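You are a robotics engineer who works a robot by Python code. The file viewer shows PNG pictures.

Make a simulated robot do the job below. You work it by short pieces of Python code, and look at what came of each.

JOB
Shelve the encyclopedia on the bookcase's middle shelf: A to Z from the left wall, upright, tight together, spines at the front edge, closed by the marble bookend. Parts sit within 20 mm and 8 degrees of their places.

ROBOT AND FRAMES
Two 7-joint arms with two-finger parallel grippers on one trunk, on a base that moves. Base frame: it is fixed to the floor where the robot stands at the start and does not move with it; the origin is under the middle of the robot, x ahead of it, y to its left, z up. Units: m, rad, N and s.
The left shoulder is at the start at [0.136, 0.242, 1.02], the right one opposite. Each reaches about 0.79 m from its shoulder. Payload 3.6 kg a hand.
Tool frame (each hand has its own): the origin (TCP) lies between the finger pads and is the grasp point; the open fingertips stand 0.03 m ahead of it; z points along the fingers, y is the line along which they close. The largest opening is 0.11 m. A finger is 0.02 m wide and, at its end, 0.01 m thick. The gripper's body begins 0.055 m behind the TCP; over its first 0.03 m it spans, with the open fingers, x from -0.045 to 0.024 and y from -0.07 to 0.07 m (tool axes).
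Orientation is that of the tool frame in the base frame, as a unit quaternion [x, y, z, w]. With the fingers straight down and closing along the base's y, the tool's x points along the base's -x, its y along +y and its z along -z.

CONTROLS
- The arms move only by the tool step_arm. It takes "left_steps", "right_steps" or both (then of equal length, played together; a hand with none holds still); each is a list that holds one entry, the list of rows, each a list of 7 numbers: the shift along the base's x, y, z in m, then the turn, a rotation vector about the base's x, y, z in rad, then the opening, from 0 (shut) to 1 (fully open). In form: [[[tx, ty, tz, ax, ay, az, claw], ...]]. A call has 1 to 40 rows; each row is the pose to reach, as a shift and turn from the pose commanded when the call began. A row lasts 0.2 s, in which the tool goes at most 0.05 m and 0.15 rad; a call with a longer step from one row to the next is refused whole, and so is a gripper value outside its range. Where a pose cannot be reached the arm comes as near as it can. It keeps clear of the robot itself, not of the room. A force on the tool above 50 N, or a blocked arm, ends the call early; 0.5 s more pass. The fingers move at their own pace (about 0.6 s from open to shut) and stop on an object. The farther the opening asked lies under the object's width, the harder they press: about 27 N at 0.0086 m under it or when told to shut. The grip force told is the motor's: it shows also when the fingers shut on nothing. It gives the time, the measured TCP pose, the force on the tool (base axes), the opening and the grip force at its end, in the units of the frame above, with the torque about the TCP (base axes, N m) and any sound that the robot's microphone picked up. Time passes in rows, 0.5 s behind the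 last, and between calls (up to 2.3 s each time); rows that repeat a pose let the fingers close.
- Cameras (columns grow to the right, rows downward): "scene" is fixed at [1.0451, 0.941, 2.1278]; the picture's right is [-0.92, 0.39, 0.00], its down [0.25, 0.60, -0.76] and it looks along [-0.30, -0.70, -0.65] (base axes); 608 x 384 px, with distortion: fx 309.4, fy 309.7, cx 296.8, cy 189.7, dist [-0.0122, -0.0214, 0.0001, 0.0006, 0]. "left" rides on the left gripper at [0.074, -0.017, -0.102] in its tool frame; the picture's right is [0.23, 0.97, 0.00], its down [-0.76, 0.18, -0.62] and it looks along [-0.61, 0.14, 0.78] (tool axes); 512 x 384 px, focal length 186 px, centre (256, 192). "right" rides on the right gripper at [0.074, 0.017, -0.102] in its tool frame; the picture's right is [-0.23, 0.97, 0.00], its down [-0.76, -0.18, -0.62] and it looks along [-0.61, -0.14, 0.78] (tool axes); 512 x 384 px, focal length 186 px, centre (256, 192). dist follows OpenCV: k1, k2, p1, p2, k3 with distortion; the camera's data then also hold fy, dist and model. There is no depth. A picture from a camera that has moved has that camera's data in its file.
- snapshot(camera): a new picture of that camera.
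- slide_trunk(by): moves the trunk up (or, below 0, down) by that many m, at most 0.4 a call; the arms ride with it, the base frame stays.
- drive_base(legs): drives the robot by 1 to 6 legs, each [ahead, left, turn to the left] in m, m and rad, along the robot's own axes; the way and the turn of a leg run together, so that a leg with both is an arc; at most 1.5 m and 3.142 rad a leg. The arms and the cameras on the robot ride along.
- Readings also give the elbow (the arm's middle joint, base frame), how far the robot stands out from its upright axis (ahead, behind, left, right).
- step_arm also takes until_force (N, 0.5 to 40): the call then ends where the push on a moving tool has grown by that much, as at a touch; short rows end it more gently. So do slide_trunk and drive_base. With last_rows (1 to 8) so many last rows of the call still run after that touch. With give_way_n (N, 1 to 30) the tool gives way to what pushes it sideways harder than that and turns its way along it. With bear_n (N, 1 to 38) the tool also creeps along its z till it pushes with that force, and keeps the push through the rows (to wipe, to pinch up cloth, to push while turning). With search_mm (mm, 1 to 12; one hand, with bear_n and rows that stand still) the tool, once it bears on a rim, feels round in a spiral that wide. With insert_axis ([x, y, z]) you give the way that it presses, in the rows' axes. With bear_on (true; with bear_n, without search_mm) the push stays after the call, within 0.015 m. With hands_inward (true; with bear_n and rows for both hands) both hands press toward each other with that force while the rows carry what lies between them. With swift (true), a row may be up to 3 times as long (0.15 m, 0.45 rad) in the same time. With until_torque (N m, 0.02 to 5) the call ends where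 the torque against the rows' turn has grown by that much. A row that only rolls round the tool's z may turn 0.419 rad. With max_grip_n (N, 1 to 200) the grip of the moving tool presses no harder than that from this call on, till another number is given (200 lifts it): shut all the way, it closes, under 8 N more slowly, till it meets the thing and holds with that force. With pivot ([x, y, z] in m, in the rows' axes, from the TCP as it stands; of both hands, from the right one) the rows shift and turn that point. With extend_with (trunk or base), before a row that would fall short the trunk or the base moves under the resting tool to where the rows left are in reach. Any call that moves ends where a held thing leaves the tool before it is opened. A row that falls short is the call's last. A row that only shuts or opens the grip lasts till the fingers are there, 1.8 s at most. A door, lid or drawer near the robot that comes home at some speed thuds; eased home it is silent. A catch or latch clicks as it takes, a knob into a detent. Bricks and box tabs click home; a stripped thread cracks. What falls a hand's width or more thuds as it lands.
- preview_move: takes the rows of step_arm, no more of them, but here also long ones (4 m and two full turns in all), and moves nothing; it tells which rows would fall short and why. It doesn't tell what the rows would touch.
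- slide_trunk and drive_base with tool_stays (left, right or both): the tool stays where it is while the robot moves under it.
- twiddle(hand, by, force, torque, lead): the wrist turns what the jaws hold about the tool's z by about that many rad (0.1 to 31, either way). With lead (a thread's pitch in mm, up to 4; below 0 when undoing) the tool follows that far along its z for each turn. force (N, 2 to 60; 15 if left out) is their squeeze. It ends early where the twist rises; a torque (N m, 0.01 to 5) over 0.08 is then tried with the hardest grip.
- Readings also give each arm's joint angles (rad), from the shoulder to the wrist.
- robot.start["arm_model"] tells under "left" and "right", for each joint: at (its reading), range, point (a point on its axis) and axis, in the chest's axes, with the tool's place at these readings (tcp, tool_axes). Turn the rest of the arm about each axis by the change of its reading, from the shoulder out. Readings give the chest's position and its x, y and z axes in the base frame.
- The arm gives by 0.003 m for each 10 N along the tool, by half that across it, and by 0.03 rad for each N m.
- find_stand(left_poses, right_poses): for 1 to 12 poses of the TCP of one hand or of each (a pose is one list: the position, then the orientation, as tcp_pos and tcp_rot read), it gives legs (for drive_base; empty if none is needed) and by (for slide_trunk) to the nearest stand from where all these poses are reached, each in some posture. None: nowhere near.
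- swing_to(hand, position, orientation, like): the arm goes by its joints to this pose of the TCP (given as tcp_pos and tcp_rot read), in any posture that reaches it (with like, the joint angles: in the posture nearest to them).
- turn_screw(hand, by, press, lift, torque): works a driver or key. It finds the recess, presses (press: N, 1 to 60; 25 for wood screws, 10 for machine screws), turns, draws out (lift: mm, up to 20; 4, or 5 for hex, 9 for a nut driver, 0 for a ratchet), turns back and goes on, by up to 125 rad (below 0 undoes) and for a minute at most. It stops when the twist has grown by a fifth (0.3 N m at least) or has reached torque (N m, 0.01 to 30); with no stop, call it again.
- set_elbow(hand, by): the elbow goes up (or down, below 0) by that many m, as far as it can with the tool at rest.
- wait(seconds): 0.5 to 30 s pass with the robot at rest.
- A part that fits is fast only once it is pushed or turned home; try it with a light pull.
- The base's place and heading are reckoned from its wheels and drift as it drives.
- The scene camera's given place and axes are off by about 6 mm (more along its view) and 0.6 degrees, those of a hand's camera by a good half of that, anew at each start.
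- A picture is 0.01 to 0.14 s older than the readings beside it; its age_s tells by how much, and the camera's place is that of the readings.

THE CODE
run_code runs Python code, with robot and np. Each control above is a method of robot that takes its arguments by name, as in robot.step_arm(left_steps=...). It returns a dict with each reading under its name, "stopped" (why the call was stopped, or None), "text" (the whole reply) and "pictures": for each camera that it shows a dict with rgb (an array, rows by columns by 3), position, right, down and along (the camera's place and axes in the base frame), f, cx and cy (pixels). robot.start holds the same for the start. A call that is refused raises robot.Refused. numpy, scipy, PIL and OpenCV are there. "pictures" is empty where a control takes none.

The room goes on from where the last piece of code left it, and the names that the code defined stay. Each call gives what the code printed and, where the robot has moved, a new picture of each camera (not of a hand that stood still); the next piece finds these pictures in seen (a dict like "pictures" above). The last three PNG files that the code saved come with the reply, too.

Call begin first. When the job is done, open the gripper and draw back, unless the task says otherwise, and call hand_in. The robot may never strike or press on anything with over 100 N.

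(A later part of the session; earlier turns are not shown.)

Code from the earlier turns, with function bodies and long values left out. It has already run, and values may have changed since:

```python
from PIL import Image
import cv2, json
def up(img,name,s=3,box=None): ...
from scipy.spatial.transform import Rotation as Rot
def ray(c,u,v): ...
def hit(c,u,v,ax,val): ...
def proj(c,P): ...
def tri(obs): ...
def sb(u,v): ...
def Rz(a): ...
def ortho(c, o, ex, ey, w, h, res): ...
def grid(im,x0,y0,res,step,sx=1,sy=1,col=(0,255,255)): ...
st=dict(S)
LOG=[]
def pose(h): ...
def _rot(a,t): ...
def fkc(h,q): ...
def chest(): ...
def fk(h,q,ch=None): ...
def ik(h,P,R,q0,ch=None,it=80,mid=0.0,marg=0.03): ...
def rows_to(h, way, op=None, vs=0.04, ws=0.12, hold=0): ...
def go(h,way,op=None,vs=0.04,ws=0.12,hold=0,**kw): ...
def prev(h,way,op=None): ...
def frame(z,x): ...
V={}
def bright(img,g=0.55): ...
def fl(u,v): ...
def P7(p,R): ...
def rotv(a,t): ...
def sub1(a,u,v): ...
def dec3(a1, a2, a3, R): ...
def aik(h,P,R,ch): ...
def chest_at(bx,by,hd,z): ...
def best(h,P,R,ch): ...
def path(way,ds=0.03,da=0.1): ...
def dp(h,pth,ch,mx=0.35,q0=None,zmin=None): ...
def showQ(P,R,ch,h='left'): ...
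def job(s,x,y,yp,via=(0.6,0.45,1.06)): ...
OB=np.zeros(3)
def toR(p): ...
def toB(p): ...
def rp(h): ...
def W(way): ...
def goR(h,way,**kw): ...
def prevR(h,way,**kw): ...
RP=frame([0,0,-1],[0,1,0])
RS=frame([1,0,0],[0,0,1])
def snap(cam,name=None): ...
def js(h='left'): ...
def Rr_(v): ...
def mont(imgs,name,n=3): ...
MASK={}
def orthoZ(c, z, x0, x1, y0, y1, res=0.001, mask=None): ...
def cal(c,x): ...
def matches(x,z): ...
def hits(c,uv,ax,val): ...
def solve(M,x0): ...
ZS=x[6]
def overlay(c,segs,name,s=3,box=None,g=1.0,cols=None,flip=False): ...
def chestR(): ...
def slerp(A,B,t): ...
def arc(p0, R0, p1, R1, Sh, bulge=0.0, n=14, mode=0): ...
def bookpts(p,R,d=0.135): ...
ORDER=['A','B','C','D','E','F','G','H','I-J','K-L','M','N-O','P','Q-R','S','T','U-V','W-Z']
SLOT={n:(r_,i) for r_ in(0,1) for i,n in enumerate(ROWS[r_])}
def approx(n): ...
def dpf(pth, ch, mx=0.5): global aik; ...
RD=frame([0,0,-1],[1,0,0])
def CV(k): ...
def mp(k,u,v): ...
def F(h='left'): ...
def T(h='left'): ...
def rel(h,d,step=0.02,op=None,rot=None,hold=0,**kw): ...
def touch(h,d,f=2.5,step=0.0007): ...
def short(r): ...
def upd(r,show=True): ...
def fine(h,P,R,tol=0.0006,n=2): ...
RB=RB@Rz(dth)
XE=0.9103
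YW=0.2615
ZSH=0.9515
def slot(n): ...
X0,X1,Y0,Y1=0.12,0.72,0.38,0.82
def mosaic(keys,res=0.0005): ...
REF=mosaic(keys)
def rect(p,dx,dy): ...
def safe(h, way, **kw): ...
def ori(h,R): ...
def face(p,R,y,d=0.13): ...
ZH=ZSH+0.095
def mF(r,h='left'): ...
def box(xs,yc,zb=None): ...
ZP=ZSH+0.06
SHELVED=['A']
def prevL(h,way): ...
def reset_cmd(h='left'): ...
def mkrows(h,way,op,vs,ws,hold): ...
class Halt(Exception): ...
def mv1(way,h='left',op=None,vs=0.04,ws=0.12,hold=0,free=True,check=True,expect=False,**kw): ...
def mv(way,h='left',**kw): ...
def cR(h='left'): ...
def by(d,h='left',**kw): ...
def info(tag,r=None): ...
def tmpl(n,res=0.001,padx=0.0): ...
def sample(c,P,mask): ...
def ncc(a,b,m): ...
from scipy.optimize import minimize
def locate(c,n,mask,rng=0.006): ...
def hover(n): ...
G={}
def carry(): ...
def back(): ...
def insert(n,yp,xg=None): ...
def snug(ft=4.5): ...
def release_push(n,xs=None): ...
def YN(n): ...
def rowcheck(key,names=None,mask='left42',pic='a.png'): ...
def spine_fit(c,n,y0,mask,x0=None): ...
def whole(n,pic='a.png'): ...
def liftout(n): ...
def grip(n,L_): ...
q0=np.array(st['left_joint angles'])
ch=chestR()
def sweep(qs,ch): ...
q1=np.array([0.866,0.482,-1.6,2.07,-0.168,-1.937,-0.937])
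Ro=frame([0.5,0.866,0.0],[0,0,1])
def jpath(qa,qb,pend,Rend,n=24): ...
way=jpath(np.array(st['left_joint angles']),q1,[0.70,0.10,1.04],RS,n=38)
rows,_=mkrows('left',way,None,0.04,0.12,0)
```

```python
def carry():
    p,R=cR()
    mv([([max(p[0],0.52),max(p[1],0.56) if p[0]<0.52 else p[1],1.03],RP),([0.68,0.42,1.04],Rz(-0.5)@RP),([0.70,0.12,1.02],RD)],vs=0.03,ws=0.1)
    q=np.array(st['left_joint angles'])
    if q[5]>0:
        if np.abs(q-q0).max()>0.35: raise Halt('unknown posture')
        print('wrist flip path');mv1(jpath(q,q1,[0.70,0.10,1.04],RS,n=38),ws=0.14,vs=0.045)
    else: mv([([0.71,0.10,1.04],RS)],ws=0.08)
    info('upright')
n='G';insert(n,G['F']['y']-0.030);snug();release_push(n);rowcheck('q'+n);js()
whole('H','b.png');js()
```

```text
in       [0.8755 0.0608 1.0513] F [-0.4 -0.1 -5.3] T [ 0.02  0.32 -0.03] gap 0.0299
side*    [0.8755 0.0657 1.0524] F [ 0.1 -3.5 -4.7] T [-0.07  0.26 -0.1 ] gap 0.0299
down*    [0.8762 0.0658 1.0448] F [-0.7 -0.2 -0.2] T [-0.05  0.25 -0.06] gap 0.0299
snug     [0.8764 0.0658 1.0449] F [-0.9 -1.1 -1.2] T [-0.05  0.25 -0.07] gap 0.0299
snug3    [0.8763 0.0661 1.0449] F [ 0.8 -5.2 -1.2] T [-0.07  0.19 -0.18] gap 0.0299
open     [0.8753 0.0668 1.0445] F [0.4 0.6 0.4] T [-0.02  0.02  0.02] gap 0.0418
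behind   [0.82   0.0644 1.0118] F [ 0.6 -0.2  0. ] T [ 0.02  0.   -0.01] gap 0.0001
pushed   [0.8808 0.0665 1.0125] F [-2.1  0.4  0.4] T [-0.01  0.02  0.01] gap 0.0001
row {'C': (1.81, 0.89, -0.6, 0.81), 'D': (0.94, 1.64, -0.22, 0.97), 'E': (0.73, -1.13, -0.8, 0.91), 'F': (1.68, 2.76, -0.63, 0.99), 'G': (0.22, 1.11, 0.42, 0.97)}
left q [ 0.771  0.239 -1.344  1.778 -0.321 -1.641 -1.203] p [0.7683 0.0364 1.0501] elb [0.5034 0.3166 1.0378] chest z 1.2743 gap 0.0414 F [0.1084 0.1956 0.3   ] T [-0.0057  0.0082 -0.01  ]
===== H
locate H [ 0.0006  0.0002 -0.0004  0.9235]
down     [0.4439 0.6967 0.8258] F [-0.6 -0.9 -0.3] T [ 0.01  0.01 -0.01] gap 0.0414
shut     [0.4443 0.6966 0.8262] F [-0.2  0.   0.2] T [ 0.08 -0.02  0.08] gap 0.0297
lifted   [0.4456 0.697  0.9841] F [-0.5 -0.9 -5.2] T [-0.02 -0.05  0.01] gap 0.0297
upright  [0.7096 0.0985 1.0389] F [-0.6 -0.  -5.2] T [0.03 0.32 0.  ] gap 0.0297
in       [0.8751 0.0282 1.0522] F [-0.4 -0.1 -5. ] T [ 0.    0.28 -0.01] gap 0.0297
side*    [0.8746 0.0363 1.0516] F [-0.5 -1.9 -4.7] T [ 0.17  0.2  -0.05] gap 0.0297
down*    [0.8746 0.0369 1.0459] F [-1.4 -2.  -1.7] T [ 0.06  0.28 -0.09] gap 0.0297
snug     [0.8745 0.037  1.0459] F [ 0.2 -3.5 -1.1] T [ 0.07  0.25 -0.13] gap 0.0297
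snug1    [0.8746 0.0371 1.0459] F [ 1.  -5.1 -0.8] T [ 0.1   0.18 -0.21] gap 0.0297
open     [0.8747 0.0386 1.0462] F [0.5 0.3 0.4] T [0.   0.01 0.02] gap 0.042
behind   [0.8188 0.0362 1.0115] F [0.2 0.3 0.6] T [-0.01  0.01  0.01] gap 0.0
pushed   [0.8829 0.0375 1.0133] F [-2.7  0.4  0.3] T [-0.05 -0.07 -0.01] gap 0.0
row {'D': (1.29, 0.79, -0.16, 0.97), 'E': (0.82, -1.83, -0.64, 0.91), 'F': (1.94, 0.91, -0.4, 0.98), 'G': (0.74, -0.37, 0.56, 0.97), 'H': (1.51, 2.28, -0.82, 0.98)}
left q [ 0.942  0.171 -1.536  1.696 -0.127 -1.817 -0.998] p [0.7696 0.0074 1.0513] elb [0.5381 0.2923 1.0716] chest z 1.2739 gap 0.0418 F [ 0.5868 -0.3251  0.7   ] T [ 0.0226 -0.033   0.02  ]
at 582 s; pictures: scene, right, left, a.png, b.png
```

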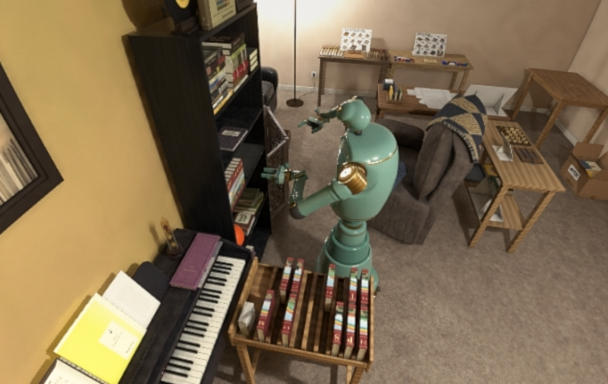

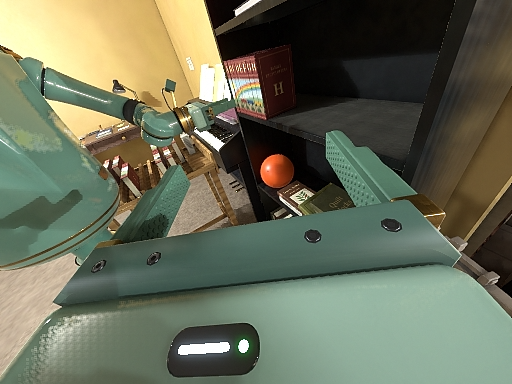

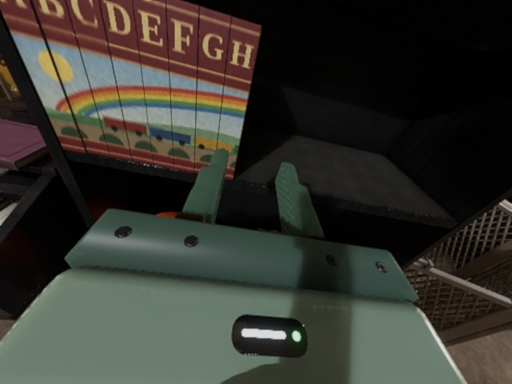

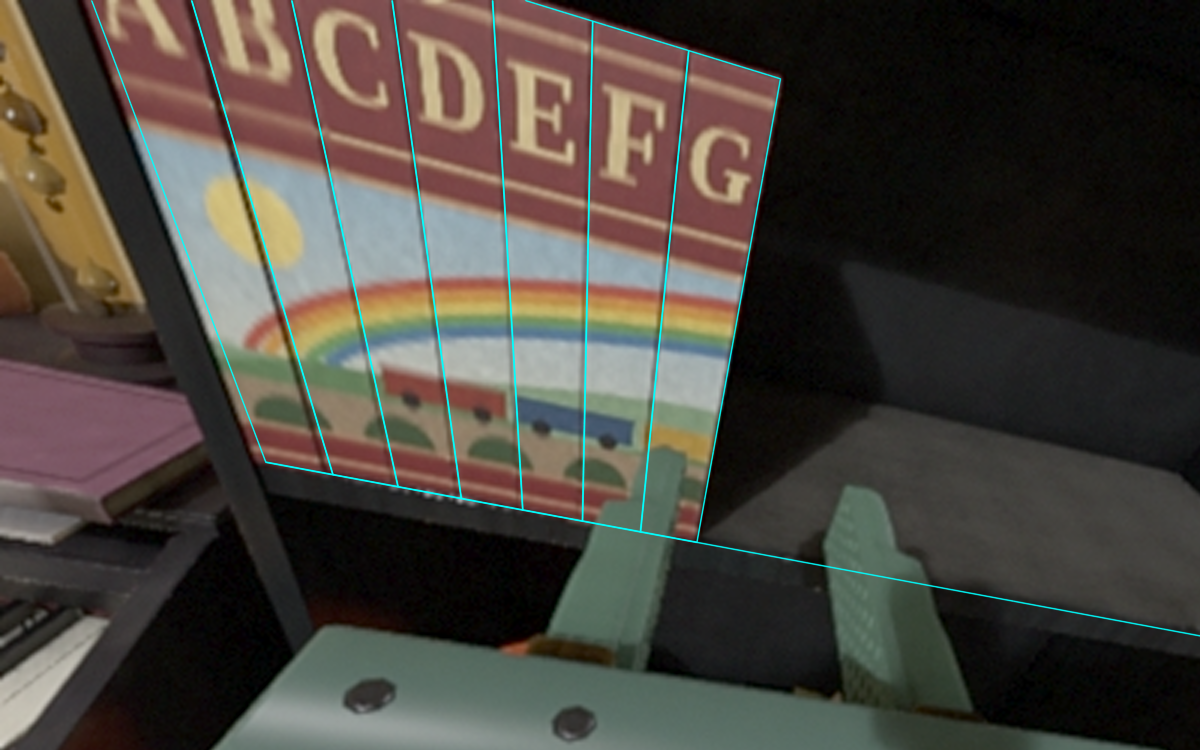

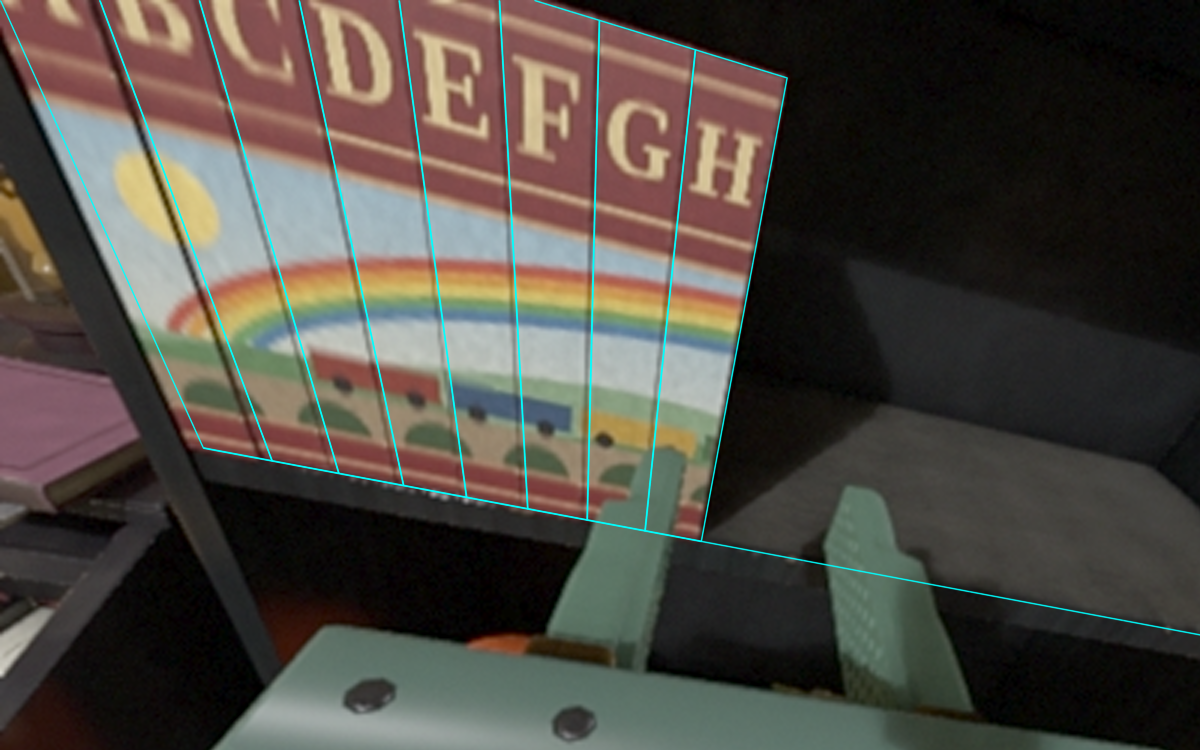

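```python
for n in ORDER[8:]:
    y=YN(n)
    print(n,round(y,3),prevL('left',[([0.755,y-0.008,1.053],RS),([0.876,y-0.008,1.05],RS),([0.82,y,ZP],RS),([0.885,y,ZP],RS),([0.77,y-0.03,1.05],RS)])[:260])
whole('I-J');js()
```

```text
I-J 0.007 every row is in reach
K-L -0.024 every row is in reach
M -0.053 every row is in reach
N-O -0.083 every row is in reach
P -0.113 left hand would fall short: row 4, 6, 7 (row 4: joint 2 at its end (1 is at the shoulder); short by 0.008 m and 0.0 rad; another posture of the arm reaches the last pose; with extend_with the robot looks for a place from which the rows are in reach)
Q-R -0.144 left hand would fall short: row 3, 4, 5, 6, 7, 8 (row 3: joint 2 at its end (1 is at the shoulder); short by 0.01 m and 0.0 rad; no clear posture reaches the last pose from here; it does with the base -0.071 m ahead and -0.071 to the left; it does with the too
S -0.173 left hand would fall short: row 2, 3, 4, 5, 6, 7, 8 (row 2: joint 2 at its end (1 is at the shoulder); short by 0.024 m and 0.0 rad; no clear posture reaches the last pose from here; it does with the base 0.0 m ahead and -0.1 to the left; it does with the tool
T -0.203 left hand would fall short: row 2, 3, 4, 5, 6, 7, 8 (row 2: the arm would meet the robot's body; short by 0.053 m and 0.0 rad; no clear posture reaches the last pose from here; it does with the base 0.0 m ahead and -0.1 to the left; it does with the tool turne
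U-V -0.233 left hand would fall short: row 3, 4, 5, 6, 7, 8, 9 (row 3: joint 2 at its end (1 is at the shoulder); short by 0.081 m and 0.0 rad; no clear posture reaches the last pose from here; it does with the base 0.0 m ahead and -0.1 to the left and the trunk moved by
W-Z -0.264 left hand would fall short: row 2, 3, 4, 5, 6, 7, 8, 9 (row 2: joint 2 at its end (1 is at the shoulder); short by 0.021 m and 0.0 rad; no clear posture reaches the last pose from here; it does with the base 0.0 m ahead and -0.2 to the left; with extend_with t
===== I-J
locate I-J [ 0.0013 -0.0012 -0.0093  0.8318]
down     [0.1755 0.6949 0.8263] F [-0.7 -0.1 -0.3] T [ 0.    0.   -0.04] gap 0.0418
shut     [0.1758 0.6947 0.8264] F [-0.3  0.2  0.4] T [-0.01 -0.02  0.08] gap 0.0298
lifted   [0.1732 0.6951 0.9844] F [ 0.3  0.1 -5.1] T [0.01 0.03 0.01] gap 0.0298
upright  [0.7113 0.098  1.0405] F [-0.2 -0.4 -5.4] T [ 0.01  0.3  -0.01] gap 0.0298
in       [ 0.8755 -0.0002  1.0513] F [ 0.6 -0.1 -5.3] T [0.02 0.31 0.01] gap 0.0298
side*    [0.8748 0.0065 1.0506] F [ 0.  -1.1 -4.9] T [ 0.09  0.31 -0.1 ] gap 0.0298
down*    [0.875  0.0064 1.0453] F [-0.9 -1.3 -0.4] T [ 0.09  0.22 -0.08] gap 0.0298
snug     [0.8751 0.0065 1.0453] F [-0.8 -1.4 -0.8] T [ 0.07  0.2  -0.07] gap 0.0298
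snug2    [0.8749 0.0067 1.0453] F [ 0.5 -5.2 -1.1] T [ 0.11  0.17 -0.2 ] gap 0.0298
open     [0.8752 0.0076 1.0451] F [-0.3 -0.3  0.5] T [-0.02 -0.01  0.03] gap 0.0416
behind   [0.8209 0.006  1.0113] F [0.2 0.1 0.2] T [-0.04 -0.01  0.03] gap 0.0
pushed   [0.8825 0.0062 1.0125] F [-1.8  0.6  1. ] T [-0.01  0.02  0.03] gap 0.0
row {'E': (0.34, -1.42, -0.07, 0.9), 'F': (1.73, 1.1, 0.28, 0.98), 'G': (0.32, -0.14, 1.2, 0.97), 'H': (1.14, 2.09, -0.05, 0.97), 'I-J': (-0.58, 3.55, -0.13, 0.97)}
left q [ 0.995  0.073 -1.581  1.614 -0.063 -1.869 -0.951] p [ 0.77   -0.0234  1.0505] elb [0.549  0.2646 1.0756] chest z 1.2703 gap 0.0415 F [-0.0872  0.304  -0.1   ] T [0.0082 0.0057 0.03  ]
at 644 s; pictures: scene, left, a.png
```

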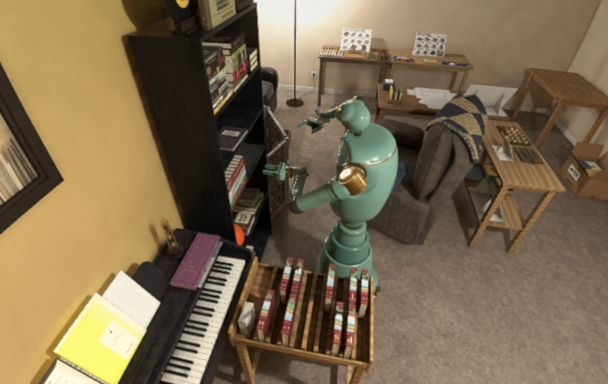

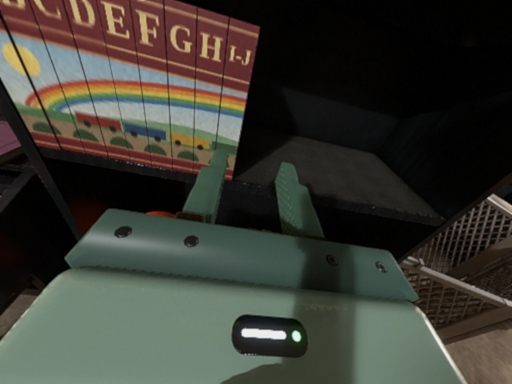

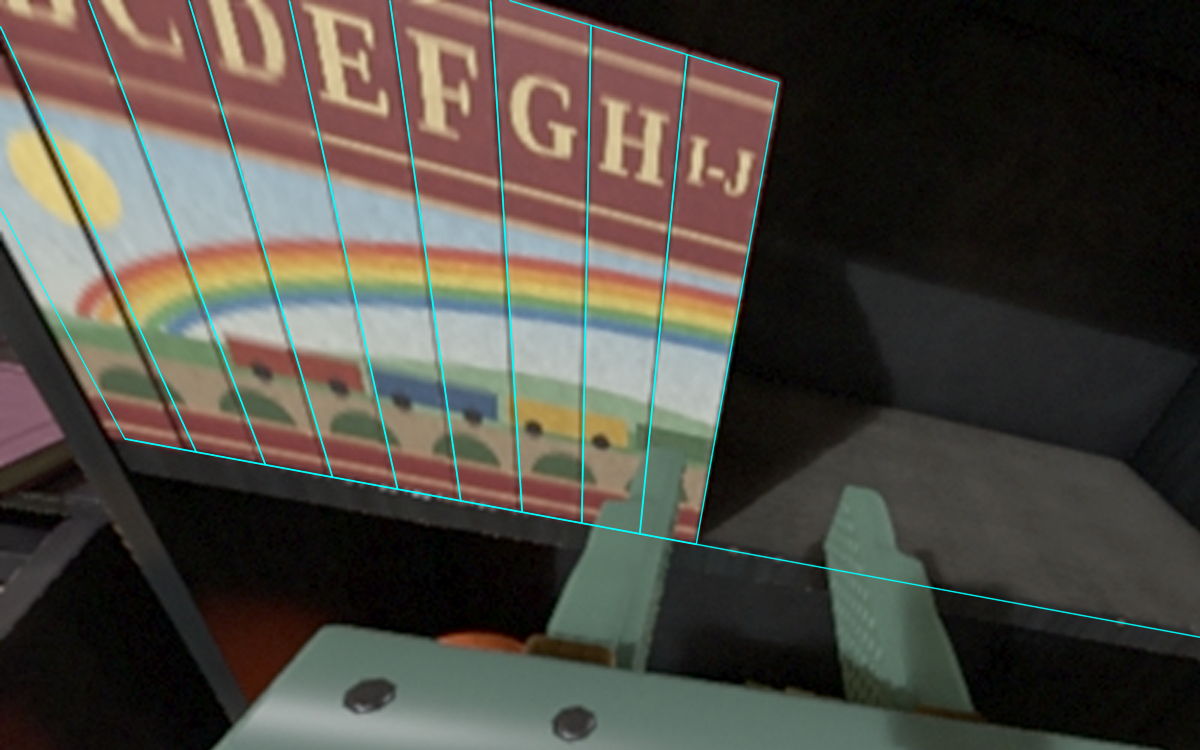

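```python
back()
n='K-L';s=slot(n)
mv([([0.3,0.62,0.97],RP),([s[0],0.56,0.95],RP)]);js();snap('left','c9')
mv([([s[0],s[1],0.93],RP),([s[0],s[1],0.90],RP)]);js()
snap('left','h'+n);c=CV('h'+n);L_=locate(c,n,MASK['left42']);print(np.round(L_,4))
overlay(c,[rect(slot(n)+[L_[0],L_[1],0],0.015,0.095),rect(slot('T'),0.015,0.095)],'a.png',3,(100,0,420,260))
print(prevL('left',[([s[0],s[1],0.826],RP),([s[0],s[1],0.985],RP),([s[0],0.58,1.025],RP),([0.52,0.58,1.03],RP),([0.68,0.42,1.04],Rz(-0.5)@RP),([0.70,0.12,1.02],RD),([0.71,0.10,1.04],RS)]))
```

```text
left q [ 0.84   2.426 -2.243  2.117  1.862 -0.286 -2.241] p [0.1722 0.561  0.9498] elb [0.1325 0.4869 1.4161] chest z 1.271 gap 0.0415 F [-0.5111 -1.1995  0.    ] T [0.0082 0.0057 0.    ]
left q [ 0.223  1.93  -2.154  2.232  1.99   0.564 -2.559] p [0.1714 0.4949 0.8996] elb [0.2704 0.5669 1.3506] chest z 1.2699 gap 0.0415 F [ 0.8246  0.5657 -0.3   ] T [-0.0165 -0.0113 -0.02  ]
[0.0046 0.0014 0.0085 0.8227]
left hand would fall short: row 12, 13, 14, 15, 16 (row 12: joint 1, 2 at its end (1 is at the shoulder); short by 0.076 m and 0.279 rad; another posture of the arm reaches the last pose; with extend_with the robot looks for a place from which the rows are in reach)
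at 655 s; pictures: scene, left, a.png
```

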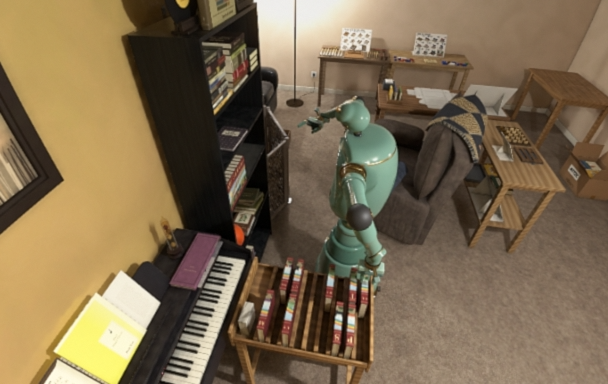

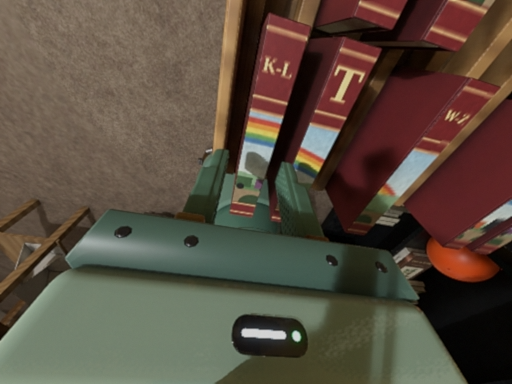

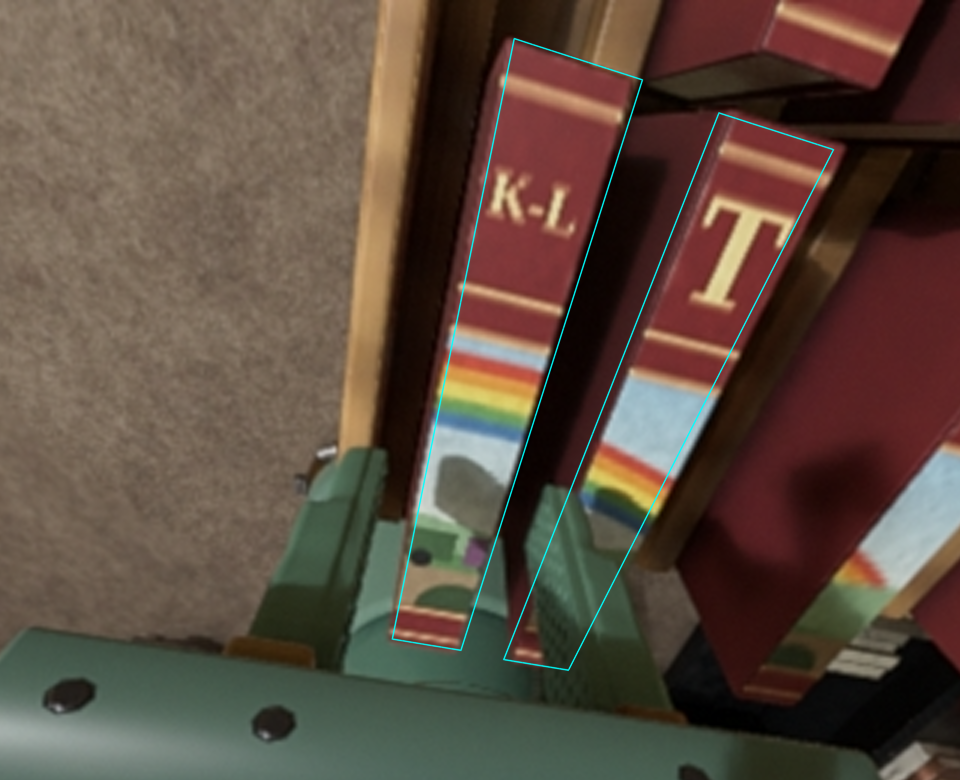

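```python
tail=[([0.68,0.42,1.04],Rz(-0.5)@RP),([0.70,0.12,1.02],RD),([0.71,0.10,1.04],RS),([0.755,-0.03,1.05],RS),([0.88,-0.03,1.05],RS)]
head=[([s[0],s[1],0.826],RP),([s[0],s[1],0.985],RP)]
def prevF(way,vs=0.07,ws=0.3):
    rows,o=mkrows('left',way,None,vs,ws,0)
    while len(rows)>40: vs*=1.1;ws*=1.1;rows,o=mkrows('left',way,None,vs,ws,0)
    return len(rows),robot.preview_move(left_steps=[rows])['text'][:200]
for mid in ([([s[0],0.70,1.0],RP),([0.5,0.70,1.0],RP)],[([s[0],0.75,0.99],RP),([0.4,0.78,0.99],RP),([0.6,0.7,1.0],RP)],[([s[0],0.62,1.0],RP),([0.62,0.68,1.0],RP)],[([0.12,0.70,1.03],RP),([0.3,0.72,1.08],RP),([0.55,0.62,1.08],RP)]):
    print(prevF(head+mid+tail))
```

```text
(33, 'left hand would fall short: row 22, 23, 24, 25, 26, 27, 28, 29, 30, 31, 32, 33 (row 22: joint 1, 2 at its end (1 is at the shoulder); short by 0.015 m and 0.052 rad; another posture of the arm reaches')
(37, 'left hand would fall short: row 26, 27, 28, 29, 30, 31, 32, 33, 34, 35, 36, 37 (row 26: joint 1, 2 at its end (1 is at the shoulder); short by 0.016 m and 0.052 rad; another posture of the arm reaches')
(33, 'left hand would fall short: row 22, 23, 24, 25, 26, 27, 28, 29, 30, 31, 32, 33 (row 22: joint 1, 2 at its end (1 is at the shoulder); short by 0.015 m and 0.052 rad; another posture of the arm reaches')
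(35, 'left hand would fall short: row 24, 25, 26, 27, 28, 29, 30, 31, 32, 33, 34, 35 (row 24: joint 1, 2 at its end (1 is at the shoulder); short by 0.016 m and 0.052 rad; another posture of the arm reaches')
at 655 s; pictures: scene
```

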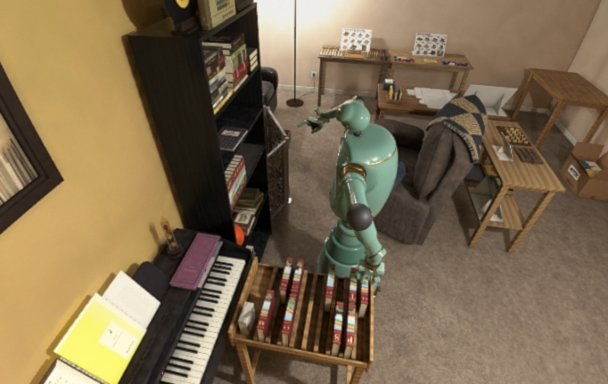

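```python
mv([([s[0],s[1],0.96],RP),([s[0],0.62,1.0],RP),([0.42,0.68,1.04],RP)]);js()
qn=np.array(st['left_joint angles']);ch=chestR()
qg,e=ik('left',[0.42,0.68,1.04],RP,[0.78,2.0,-1.2,1.6,2.2,-1.3,-1.6],ch);print(qg,e)
for q in np.linspace(qn,qg,9):
    p,R,pts=fk('left',q,ch);print(p.round(2),R[:,2].round(2),pts[3].round(2))
```

```text
left q [-0.724  2.512 -1.197  1.74   0.639  0.881 -0.604] p [0.421  0.6803 1.0389] elb [0.4769 0.4736 1.424 ] chest z 1.2705 gap 0.0415 F [-0.9589 -0.9003  0.2   ] T [-0.0144  0.0386 -0.02  ]
[ 0.8345  2.1187 -1.3669  1.7414  2.2517 -1.1893 -1.6918] 1.814225850724977e-07
[0.42 0.68 1.04] [ 0. -0. -1.] [0.48 0.48 1.43]
[0.44 0.72 1.06] [ 0.15  0.21 -0.97] [0.44 0.49 1.45]
[0.44 0.76 1.07] [ 0.21  0.39 -0.9 ] [0.39 0.5  1.46]
[0.43 0.79 1.08] [ 0.2   0.51 -0.84] [0.35 0.51 1.47]
[0.41 0.8  1.08] [ 0.13  0.56 -0.82] [0.31 0.52 1.46]
[0.39 0.79 1.07] [ 0.05  0.52 -0.85] [0.27 0.52 1.45]
[0.39 0.76 1.06] [-0.01  0.4  -0.92] [0.24 0.53 1.43]
[0.4  0.73 1.04] [-0.02  0.22 -0.98] [0.22 0.54 1.4 ]
[0.42 0.68 1.04] [ 0. -0. -1.] [0.21 0.55 1.37]
at 658 s; pictures: scene, right, left
```

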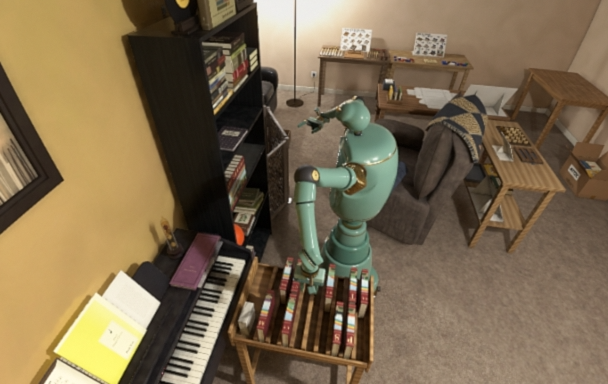

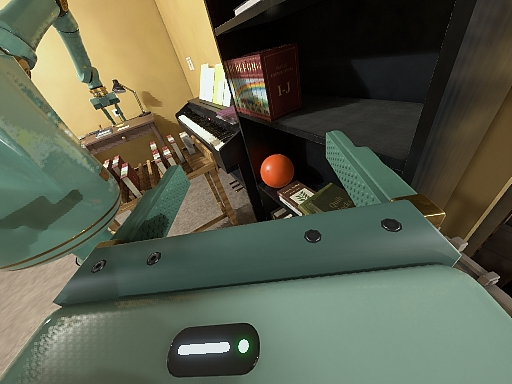

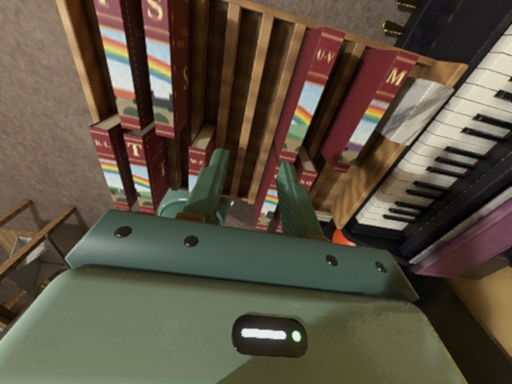

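```python
P=P7([0.42,0.68,1.04],RP)
upd(robot.swing_to(hand='left',position=P[:3],orientation=P[3:],like=[float(x) for x in qg]));reset_cmd();js()
for i,w in enumerate([([0.60,0.70,0.95],RP),([0.66,0.64,0.95],Rz(1.2)@RP),([0.58,0.62,0.93],Rz(0.7)@Rr_([0.25,0,0])@RP)]):
    try: mv([w],op=1.0)
    except Halt as e: print(i,e);continue
    js();snap('left','b%d'%i)
ims=[cv2.resize(V[k]['rgb'][:250,120:480],None,fx=2.5,fy=2.5,interpolation=cv2.INTER_CUBIC) for k in V if k[0]=='b']
mont(ims,'a.png',2)
```

```text
left q [ 0.813  2.126 -1.361  1.742  2.262 -1.171 -1.71 ] p [0.4195 0.6811 1.0401] elb [0.2084 0.5444 1.3783] chest z 1.269 gap 0.0415 F [-0.6338 -0.3135 -0.6   ] T [-0.0196  0.0108  0.    ]
left q [ 0.798  1.424 -1.011  1.1    2.042 -1.506 -1.508] p [0.5989 0.7005 0.9477] elb [0.3559 0.5736 1.2257] chest z 1.269 gap 0.11 F [ 0.5302 -0.2426 -1.    ] T [ 0.0226 -0.033   0.    ]
left q [ 1.007  1.304 -1.134  1.171  1.97  -1.593 -0.068] p [0.6619 0.6387 0.9496] elb [0.3909 0.5638 1.2103] chest z 1.2671 gap 0.11 F [ 0.9214 -0.4593  0.1   ] T [-0.033  -0.0226  0.03  ]
left q [ 0.873  1.475 -1.208  1.567  1.791 -1.593 -0.257] p [0.581  0.6183 0.9313] elb [0.347  0.5752 1.2313] chest z 1.2671 gap 0.11 F [-0.4737  0.1601 -0.3   ] T [-0.0252  0.0191  0.02  ]
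at 667 s; pictures: scene, left, a.png
```

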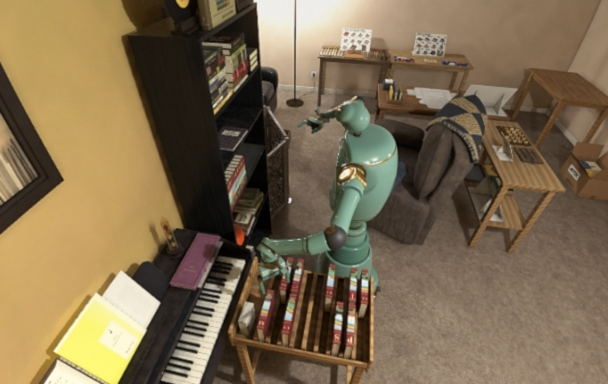

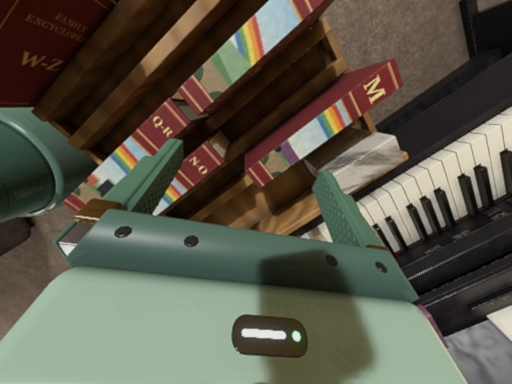

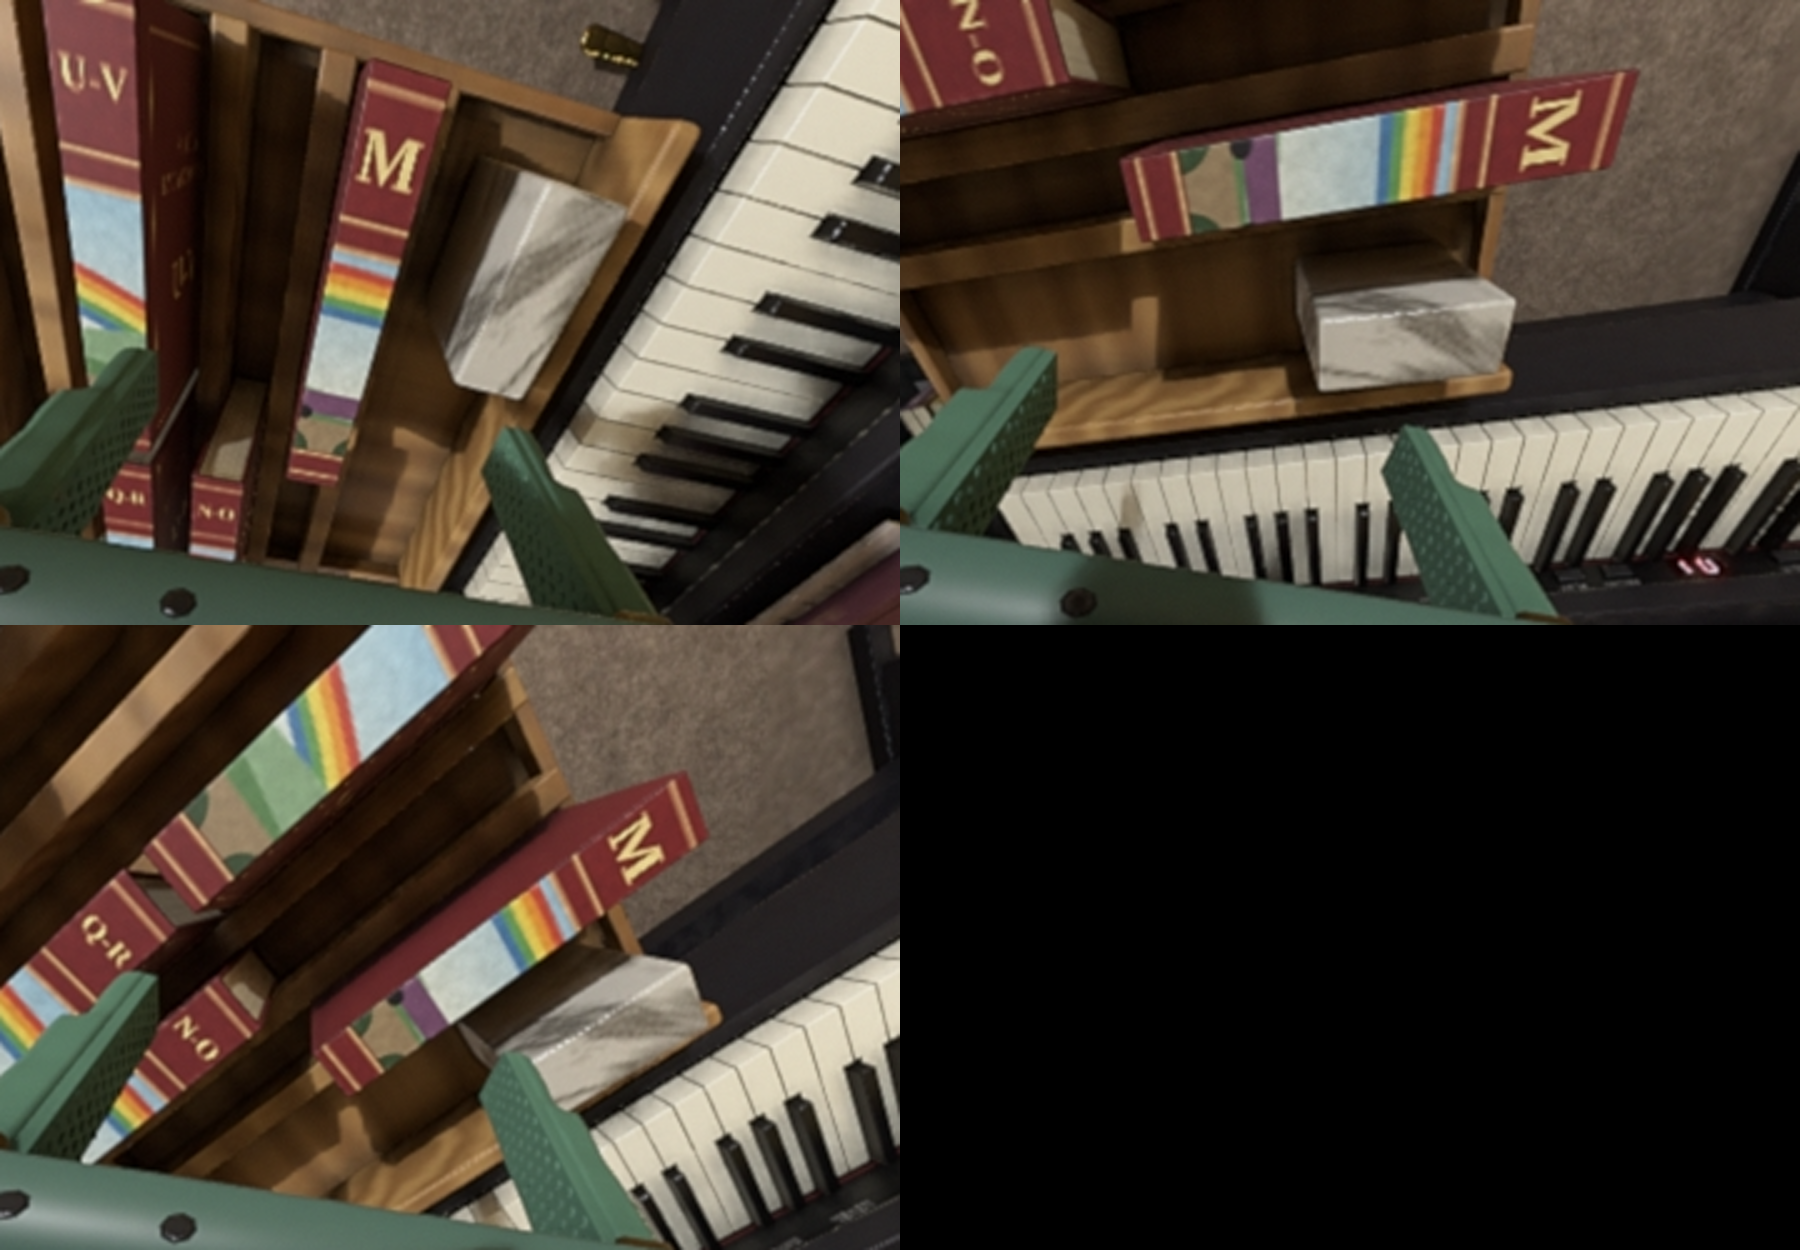

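```python
def bp_(k,u,v): return (CV(k),120+(u%900+.5)/2.5-.5,(v%625+.5)/2.5-.5)
for nme,o in dict(tFL=[('b0',552,181),('b1',1516,298),('b2',687,961)],tFR=[('b0',627,208),('b1',1502,367),('b2',706,1020)],tNR=[('b0',524,400),('b1',1319,391)],tNL=[('b0',455,383),('b1',1319,318)],cF=[('b0',521,168),('b1',1483,279),('b2',641,953)],cN=[('b0',442,352),('b1',1313,300)],bNL=[('b0',427,295),('b1',1297,259)],bFL=[('b0',478,155),('b1',1438,236)]).items():
    print(nme,*tri([bp_(*a) for a in o]))
TM={n:tmpl(n,res=0.002) for n in ORDER}
# mask with a book in the hand
m=MASK['left42'].copy();cv2.fillPoly(m,[np.array([(262,0),(356,0),(354,15),(290,180),(285,235),(222,225),(232,150)])],0);MASK['book']=m
def loc_shelf(c,mask,names=None,wide=True):
    names=names or SHELVED[-9:];yc=np.mean([YN(n) for n in names])
    Tm=np.hstack([TM[n][0] for n in names]);Yy=np.hstack([YN(n)-TM[n][1] for n in names]);Zz=np.hstack([ZSH+0.0945+TM[n][2] for n in names])
    good=Tm.sum(2)>60
    def sc_(x):
        P=np.stack([XE+0.001+x[0]/1000-x[2]/100*(Yy-yc),Yy+x[1]/1000,Zz+x[3]/1000],-1)
        I,m=sample(c,P,mask);return -ncc(Tm,I,m&good)+1e-4*x[3]**2
    if wide: s0=min(([a,b,t,0] for a in np.arange(-30,31,10) for b in np.arange(-30,31,5) for t in(-3,0,3)),key=sc_)
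    else: s0=[0,0,0,0]
    for k in (3,1):
        r=minimize(sc_,s0,method='Nelder-Mead',options=dict(initial_simplex=np.array(s0)+np.r_[np.zeros((1,4)),np.diag([k,k,k/2,1])],xatol=0.02,fatol=1e-6,maxfev=1500));s0=r.x
    return r.x,-r.fun,yc
for n in('F','G','H','I-J'):
    k=ORDER.index(n)
    x_,q_,yc=loc_shelf(CV('f'+n),MASK['book'],ORDER[max(0,k-8):k-1]);print('f',n,x_.round(2),round(q_,3))
    x_,q_,yc=loc_shelf(CV('q'+n),MASK['left42'],ORDER[max(0,k-7):k+1]);print('q',n,x_.round(2),round(q_,3))
```

```text
tFL [0.6725 0.7746 0.8228] [array([-1.5, -0.6]), array([0.1, 1.2]), array([-0.1,  0.3])]
tFR [0.7073 0.7729 0.8246] [array([-1.5, -0.6]), array([-0.9,  0.9]), array([ 1.1, -0.1])]
tNR [0.7087 0.6786 0.8237] [array([-0.8, -0.3]), array([0.1, 0.8])]
tNL [0.668  0.68   0.8245] [array([-0.7, -0.3]), array([0.1, 0.8])]
cF [0.6727 0.7745 0.7854] [array([0.5, 0.5]), array([ 0.8, -0. ]), array([-0.9, -0.3])]
cN [0.6685 0.6809 0.7889] [array([0.8, 0.3]), array([-0., -1.])]
bNL [0.6736 0.6811 0.681 ] [array([0.3, 0.1]), array([-0. , -0.4])]
bFL [0.6678 0.7734 0.7075] [array([-0.7, -0.2]), array([-0. ,  0.8])]
f F [ 0.55  1.16  2.19 -0.59] 0.934
q F [ 0.38  0.38  1.83 -1.09] 0.917
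f G [-1.28  1.05  1.16  0.03] 0.907
q G [-0.4   1.    2.07  0.35] 0.903
f H [0.41 1.51 1.44 0.6 ] 0.9
q H [-1.1   1.48  1.94  0.37] 0.905
f I-J [-0.22  0.56  2.05  0.12] 0.904
q I-J [-0.9   0.47  0.72  1.02] 0.905
at 667 s; pictures: none, as the robot has not moved
```

```python
def paste(c,n,dx,dy,mask):
    s=slot(n);u0=int((s[0]-0.02-X0)/0.0005);u1=int((s[0]+0.02-X0)/0.0005);v0=int((Y1-s[1]-0.098)/0.0005);v1=int((Y1-s[1]+0.098)/0.0005)
    U,Vv=np.meshgrid(X0+np.arange(u0,u1)*0.0005,Y1-np.arange(v0,v1)*0.0005)
    I,m=sample(c,np.stack([U+dx,Vv+dy,np.full(U.shape,ZS)],-1),mask);REF[v0:v1,u0:u1][m]=I[m].astype(np.uint8)
    TM[n]=tmpl(n,res=0.002)
REF0=REF.copy()
paste(CV('hK-L'),'K-L',0.0033,0.0016,MASK['left42'])
def base():
    x_,y_,h_=st['robot x, y, heading'];p=toR([x_,y_,0]);return np.array([p[0],p[1],h_-np.arctan2(RB[1,0],RB[0,0])])
B0=base();print('stand',B0)
def OFF(): d=base()-B0;return np.array([d[0],d[1],0])
def drive(dx,dy):
    # to stand B0+(dx,dy)
    b=base();d=Rz(-b[2])@[B0[0]+dx-b[0],B0[1]+dy-b[1],0];t=B0[2]-b[2]
    r=upd(robot.drive_base(legs=[[float(d[0]),float(d[1]),float(t) if abs(t)>0.02 else 0.0]]))
    reset_cmd();reset_cmd('right');print('drove to',(base()-B0).round(4))
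    if r['stopped']: raise Halt(r['stopped'])
def reframe(dx,dy,th,pivot):
    # the thing mapped at p is seen at pivot+Rz(th)(p-pivot)+d : move the frame with it
    global RB,OB
    pivot=np.array([pivot[0],pivot[1],0]);Q=Rz(th)
    OB=OB+RB@(pivot-Q@pivot+[dx,dy,0]);RB=RB@Q
def loc_cart(c,mask,names):
    Ts=[tmpl(n,res=0.002,padx=0.002) for n in names];cen=np.mean([slot(n) for n in names],0)
    Tm=np.hstack([t[0] for t in Ts]);Xx=np.hstack([slot(n)[0]-cen[0]+t[1] for n,t in zip(names,Ts)]);Yy=np.hstack([slot(n)[1]-cen[1]+t[2] for n,t in zip(names,Ts)])
    good=(Tm.sum(2)>20)&(np.hstack([t[2] for t in Ts])>-0.04)
    def sc_(x):
        a=x[2]/100;P=np.stack([cen[0]+x[0]/1000+Xx*np.cos(a)-Yy*np.sin(a),cen[1]+x[1]/1000+Xx*np.sin(a)+Yy*np.cos(a),np.full(Xx.shape,ZS)],-1)
        I,m=sample(c,P,mask);return -ncc(Tm,I,m&good)
    s0=min(([a,b,t] for a in np.arange(-24,25,6) for b in np.arange(-24,25,6) for t in(-2,0,2)),key=sc_)
    for k in(3,1):
        r=minimize(sc_,s0,method='Nelder-Mead',options=dict(initial_simplex=np.array(s0)+np.r_[np.zeros((1,3)),np.diag([k,k,k/2])],xatol=0.02,fatol=1e-6));s0=r.x
    return r.x,-r.fun,cen
def left_on_cart(): return [n for n in ORDER if n not in SHELVED]
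def fix_cart(n,pic='c.png'):
    s=slot(n);mv([([s[0],s[1]+0.02,0.96],RP)],op=0.38);snap('left','k'+n)
    names=[m for m in left_on_cart() if abs(slot(m)[0]-s[0])<0.17 and (SLOT[m][0]==SLOT[n][0] or SLOT[n][0]==1)]
    x_,q_,cen=loc_cart(CV('k'+n),MASK['left42'],names);print('cart fix',names,x_.round(2),round(q_,3))
    if q_<0.75: raise Halt('cart fix')
    reframe(x_[0]/1000,x_[1]/1000,x_[2]/100,cen)
mv([([0.55,0.58,1.0],RP)],op=0.38)
drive(-0.33,0)
n='K-L';fix_cart(n);L_=hover(n);js();print(base()-B0)
overlay(CV('h'+n),[rect(slot(n)+[L_[0],L_[1],0],0.015,0.095),rect(slot('T'),0.015,0.095),rect(slot('W-Z'),0.015,0.095)],'a.png',3,(100,0,512,260))
```

```text
stand [0.2556 0.0241 0.0133]
drove to [-0.3411  0.0021  0.001 ]
cart fix ['K-L', 'T', 'W-Z'] [-5.74  3.73  0.33] 0.881
locate K-L [-0.0002  0.0004 -0.0023  0.9416]
left q [ 0.73   1.679 -1.367  2.077  1.543 -1.061 -0.78 ] p [0.1731 0.4951 0.9007] elb [-0.0353  0.5802  1.275 ] chest z 1.2677 gap 0.0417 F [ 0.2371  1.2505 -0.3   ] T [-0.039   0.0218  0.01  ]
[-0.3365 -0.0005 -0.0023]
at 673 s; pictures: scene, right, left, a.png
```

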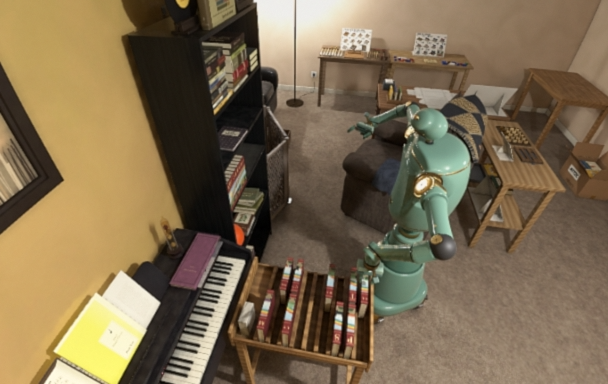

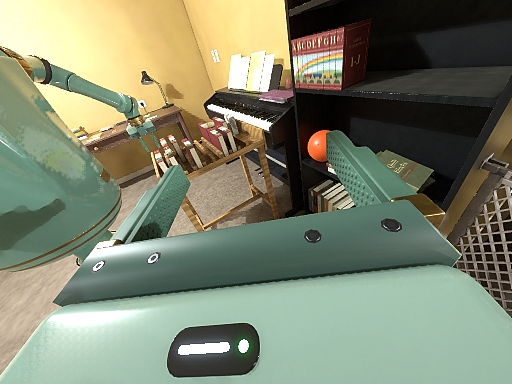

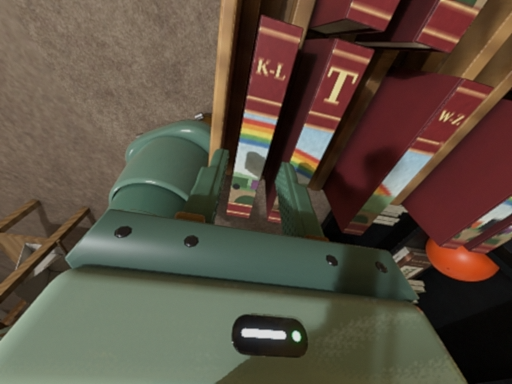

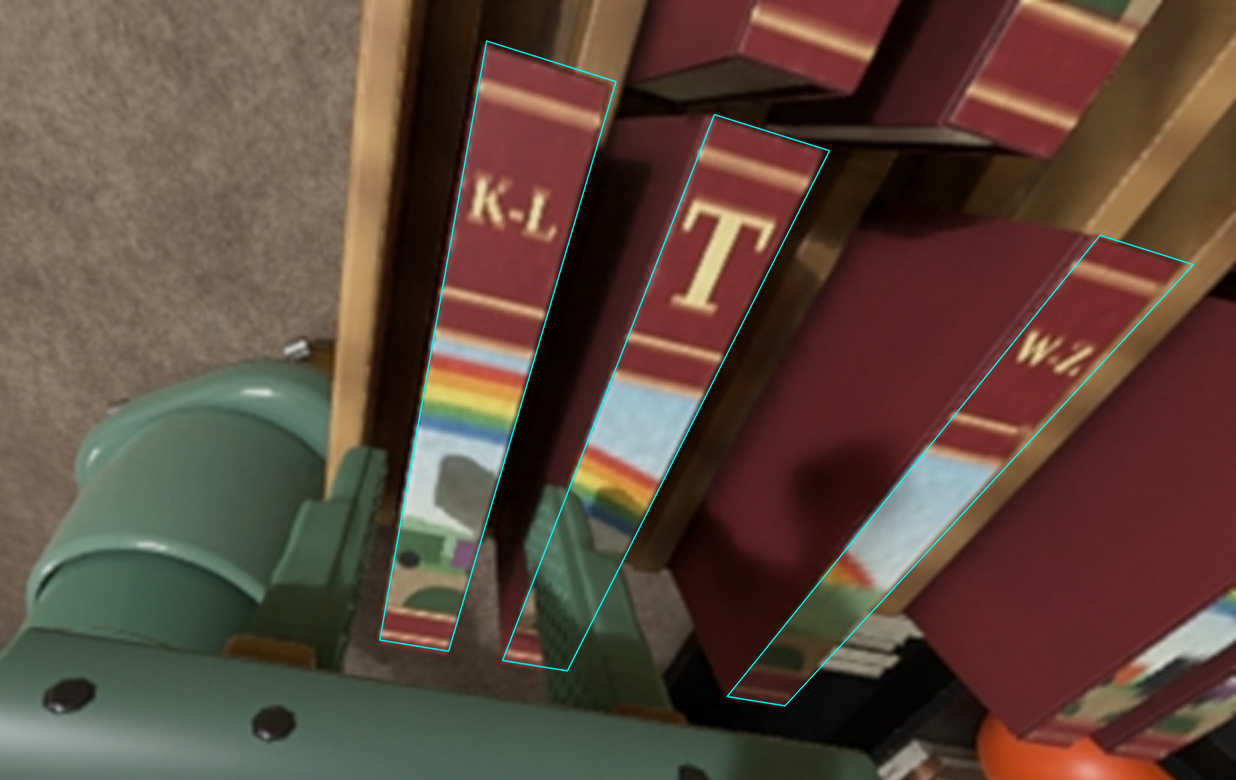

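```python
def liftout(n):
    p,R=cR();o=OFF()
    mv([([p[0],p[1],0.985],R)],vs=0.02);info('lifted');snap('left','l'+n)
    if not -6.8<F()[2]<-4: raise Halt('weight')
    mv([([p[0],max(p[1],0.58+o[1]) if p[0]-o[0]<0.45 else p[1],1.025],RP)],vs=0.02)
def carry():
    p,R=cR();o=OFF();p=p-o
    mv([(o+[max(p[0],0.52),max(p[1],0.56) if p[0]<0.52 else p[1],1.03],RP),(o+[0.68,0.42,1.04],Rz(-0.5)@RP),(o+[0.70,0.12,1.02],RD)],vs=0.03,ws=0.1)
    if st['left_joint angles'][5]>0: raise Halt('wrist flipped')
    mv([(o+[0.70,0.10,1.05],RS)],ws=0.08);info('upright')
def back():
    o=OFF();mv([(o+[0.70,0.10,1.02],RS)])
def tocart():
    o=OFF();mv([(o+[0.70,0.12,1.02],RD),(o+[0.68,0.42,1.02],Rz(-0.5)@RP),(o+[0.55,0.58,1.0],RP)])
BIAS=np.array([0,1.0,1.7])
def fix_shelf(yp,pic='c.png',mask='book'):
    for it in range(3):
        mv([([0.735 if it==0 else 0.75,yp-0.02,ZH+0.006],RS)],vs=0.03);snap('left','fx')
        x_,q_,yc=loc_shelf(CV('fx'),MASK[mask],SHELVED[-8:],wide=it==0);d=x_[:3]-BIAS;print('shelf fix',d.round(2),round(x_[3],2),round(q_,3))
        if q_<0.82 or abs(x_[3])>3.5: raise Halt('shelf fix')
        # heading: trust the picture only in part, the wheels keep it well
        reframe(d[0]/1000,d[1]/1000,d[2]/100*0.4,[XE,yp+0.1])
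        if it>0 and np.abs(d[:2]).max()<2.0: break
    c=snap('left','fx');overlay(CV('fx'),[box(XE,YN(n)) for n in SHELVED]+[[[XE,YW,ZSH],[XE,-0.43,ZSH]]],pic,3,(0,0,512,250),g=0.6)
n='K-L';grip(n,L_);carry();js()
drive(0,-0.08);yp=G['I-J']['y']-0.03
fix_shelf(yp);print(base()-B0)
```

```text
down     [0.1723 0.497  0.8254] F [-0.5 -0.5  0.8] T [0. 0. 0.] gap 0.0417
shut     [0.1722 0.4969 0.8251] F [-0.5  0.4  0.4] T [-0.06  0.03  0.  ] gap 0.0299
lifted   [0.1753 0.496  0.9836] F [-0.3  0.2 -5.5] T [ 0.01 -0.03 -0.01] gap 0.0299
upright  [0.3635 0.1001 1.0489] F [-1.1  0.2 -5.8] T [-0.02  0.3  -0.01] gap 0.0299
left q [ 0.984  0.482 -1.717  2.133 -0.014 -2.101 -0.808] p [0.3635 0.1001 1.0489] elb [0.1891 0.3871 1.0824] chest z 1.2686 gap 0.0299 F [-1.1116  0.2108 -5.8   ] T [-0.0224  0.2993 -0.01  ]
drove to [ 0.0063 -0.0813  0.0017]
shelf fix [ 1.66  1.88 -0.23] -0.59 0.903
shelf fix [-0.37 -0.3  -0.35] 0.05 0.902
[ 0.005  -0.0843  0.0041]
at 697 s; pictures: scene, right, left, c.png
```

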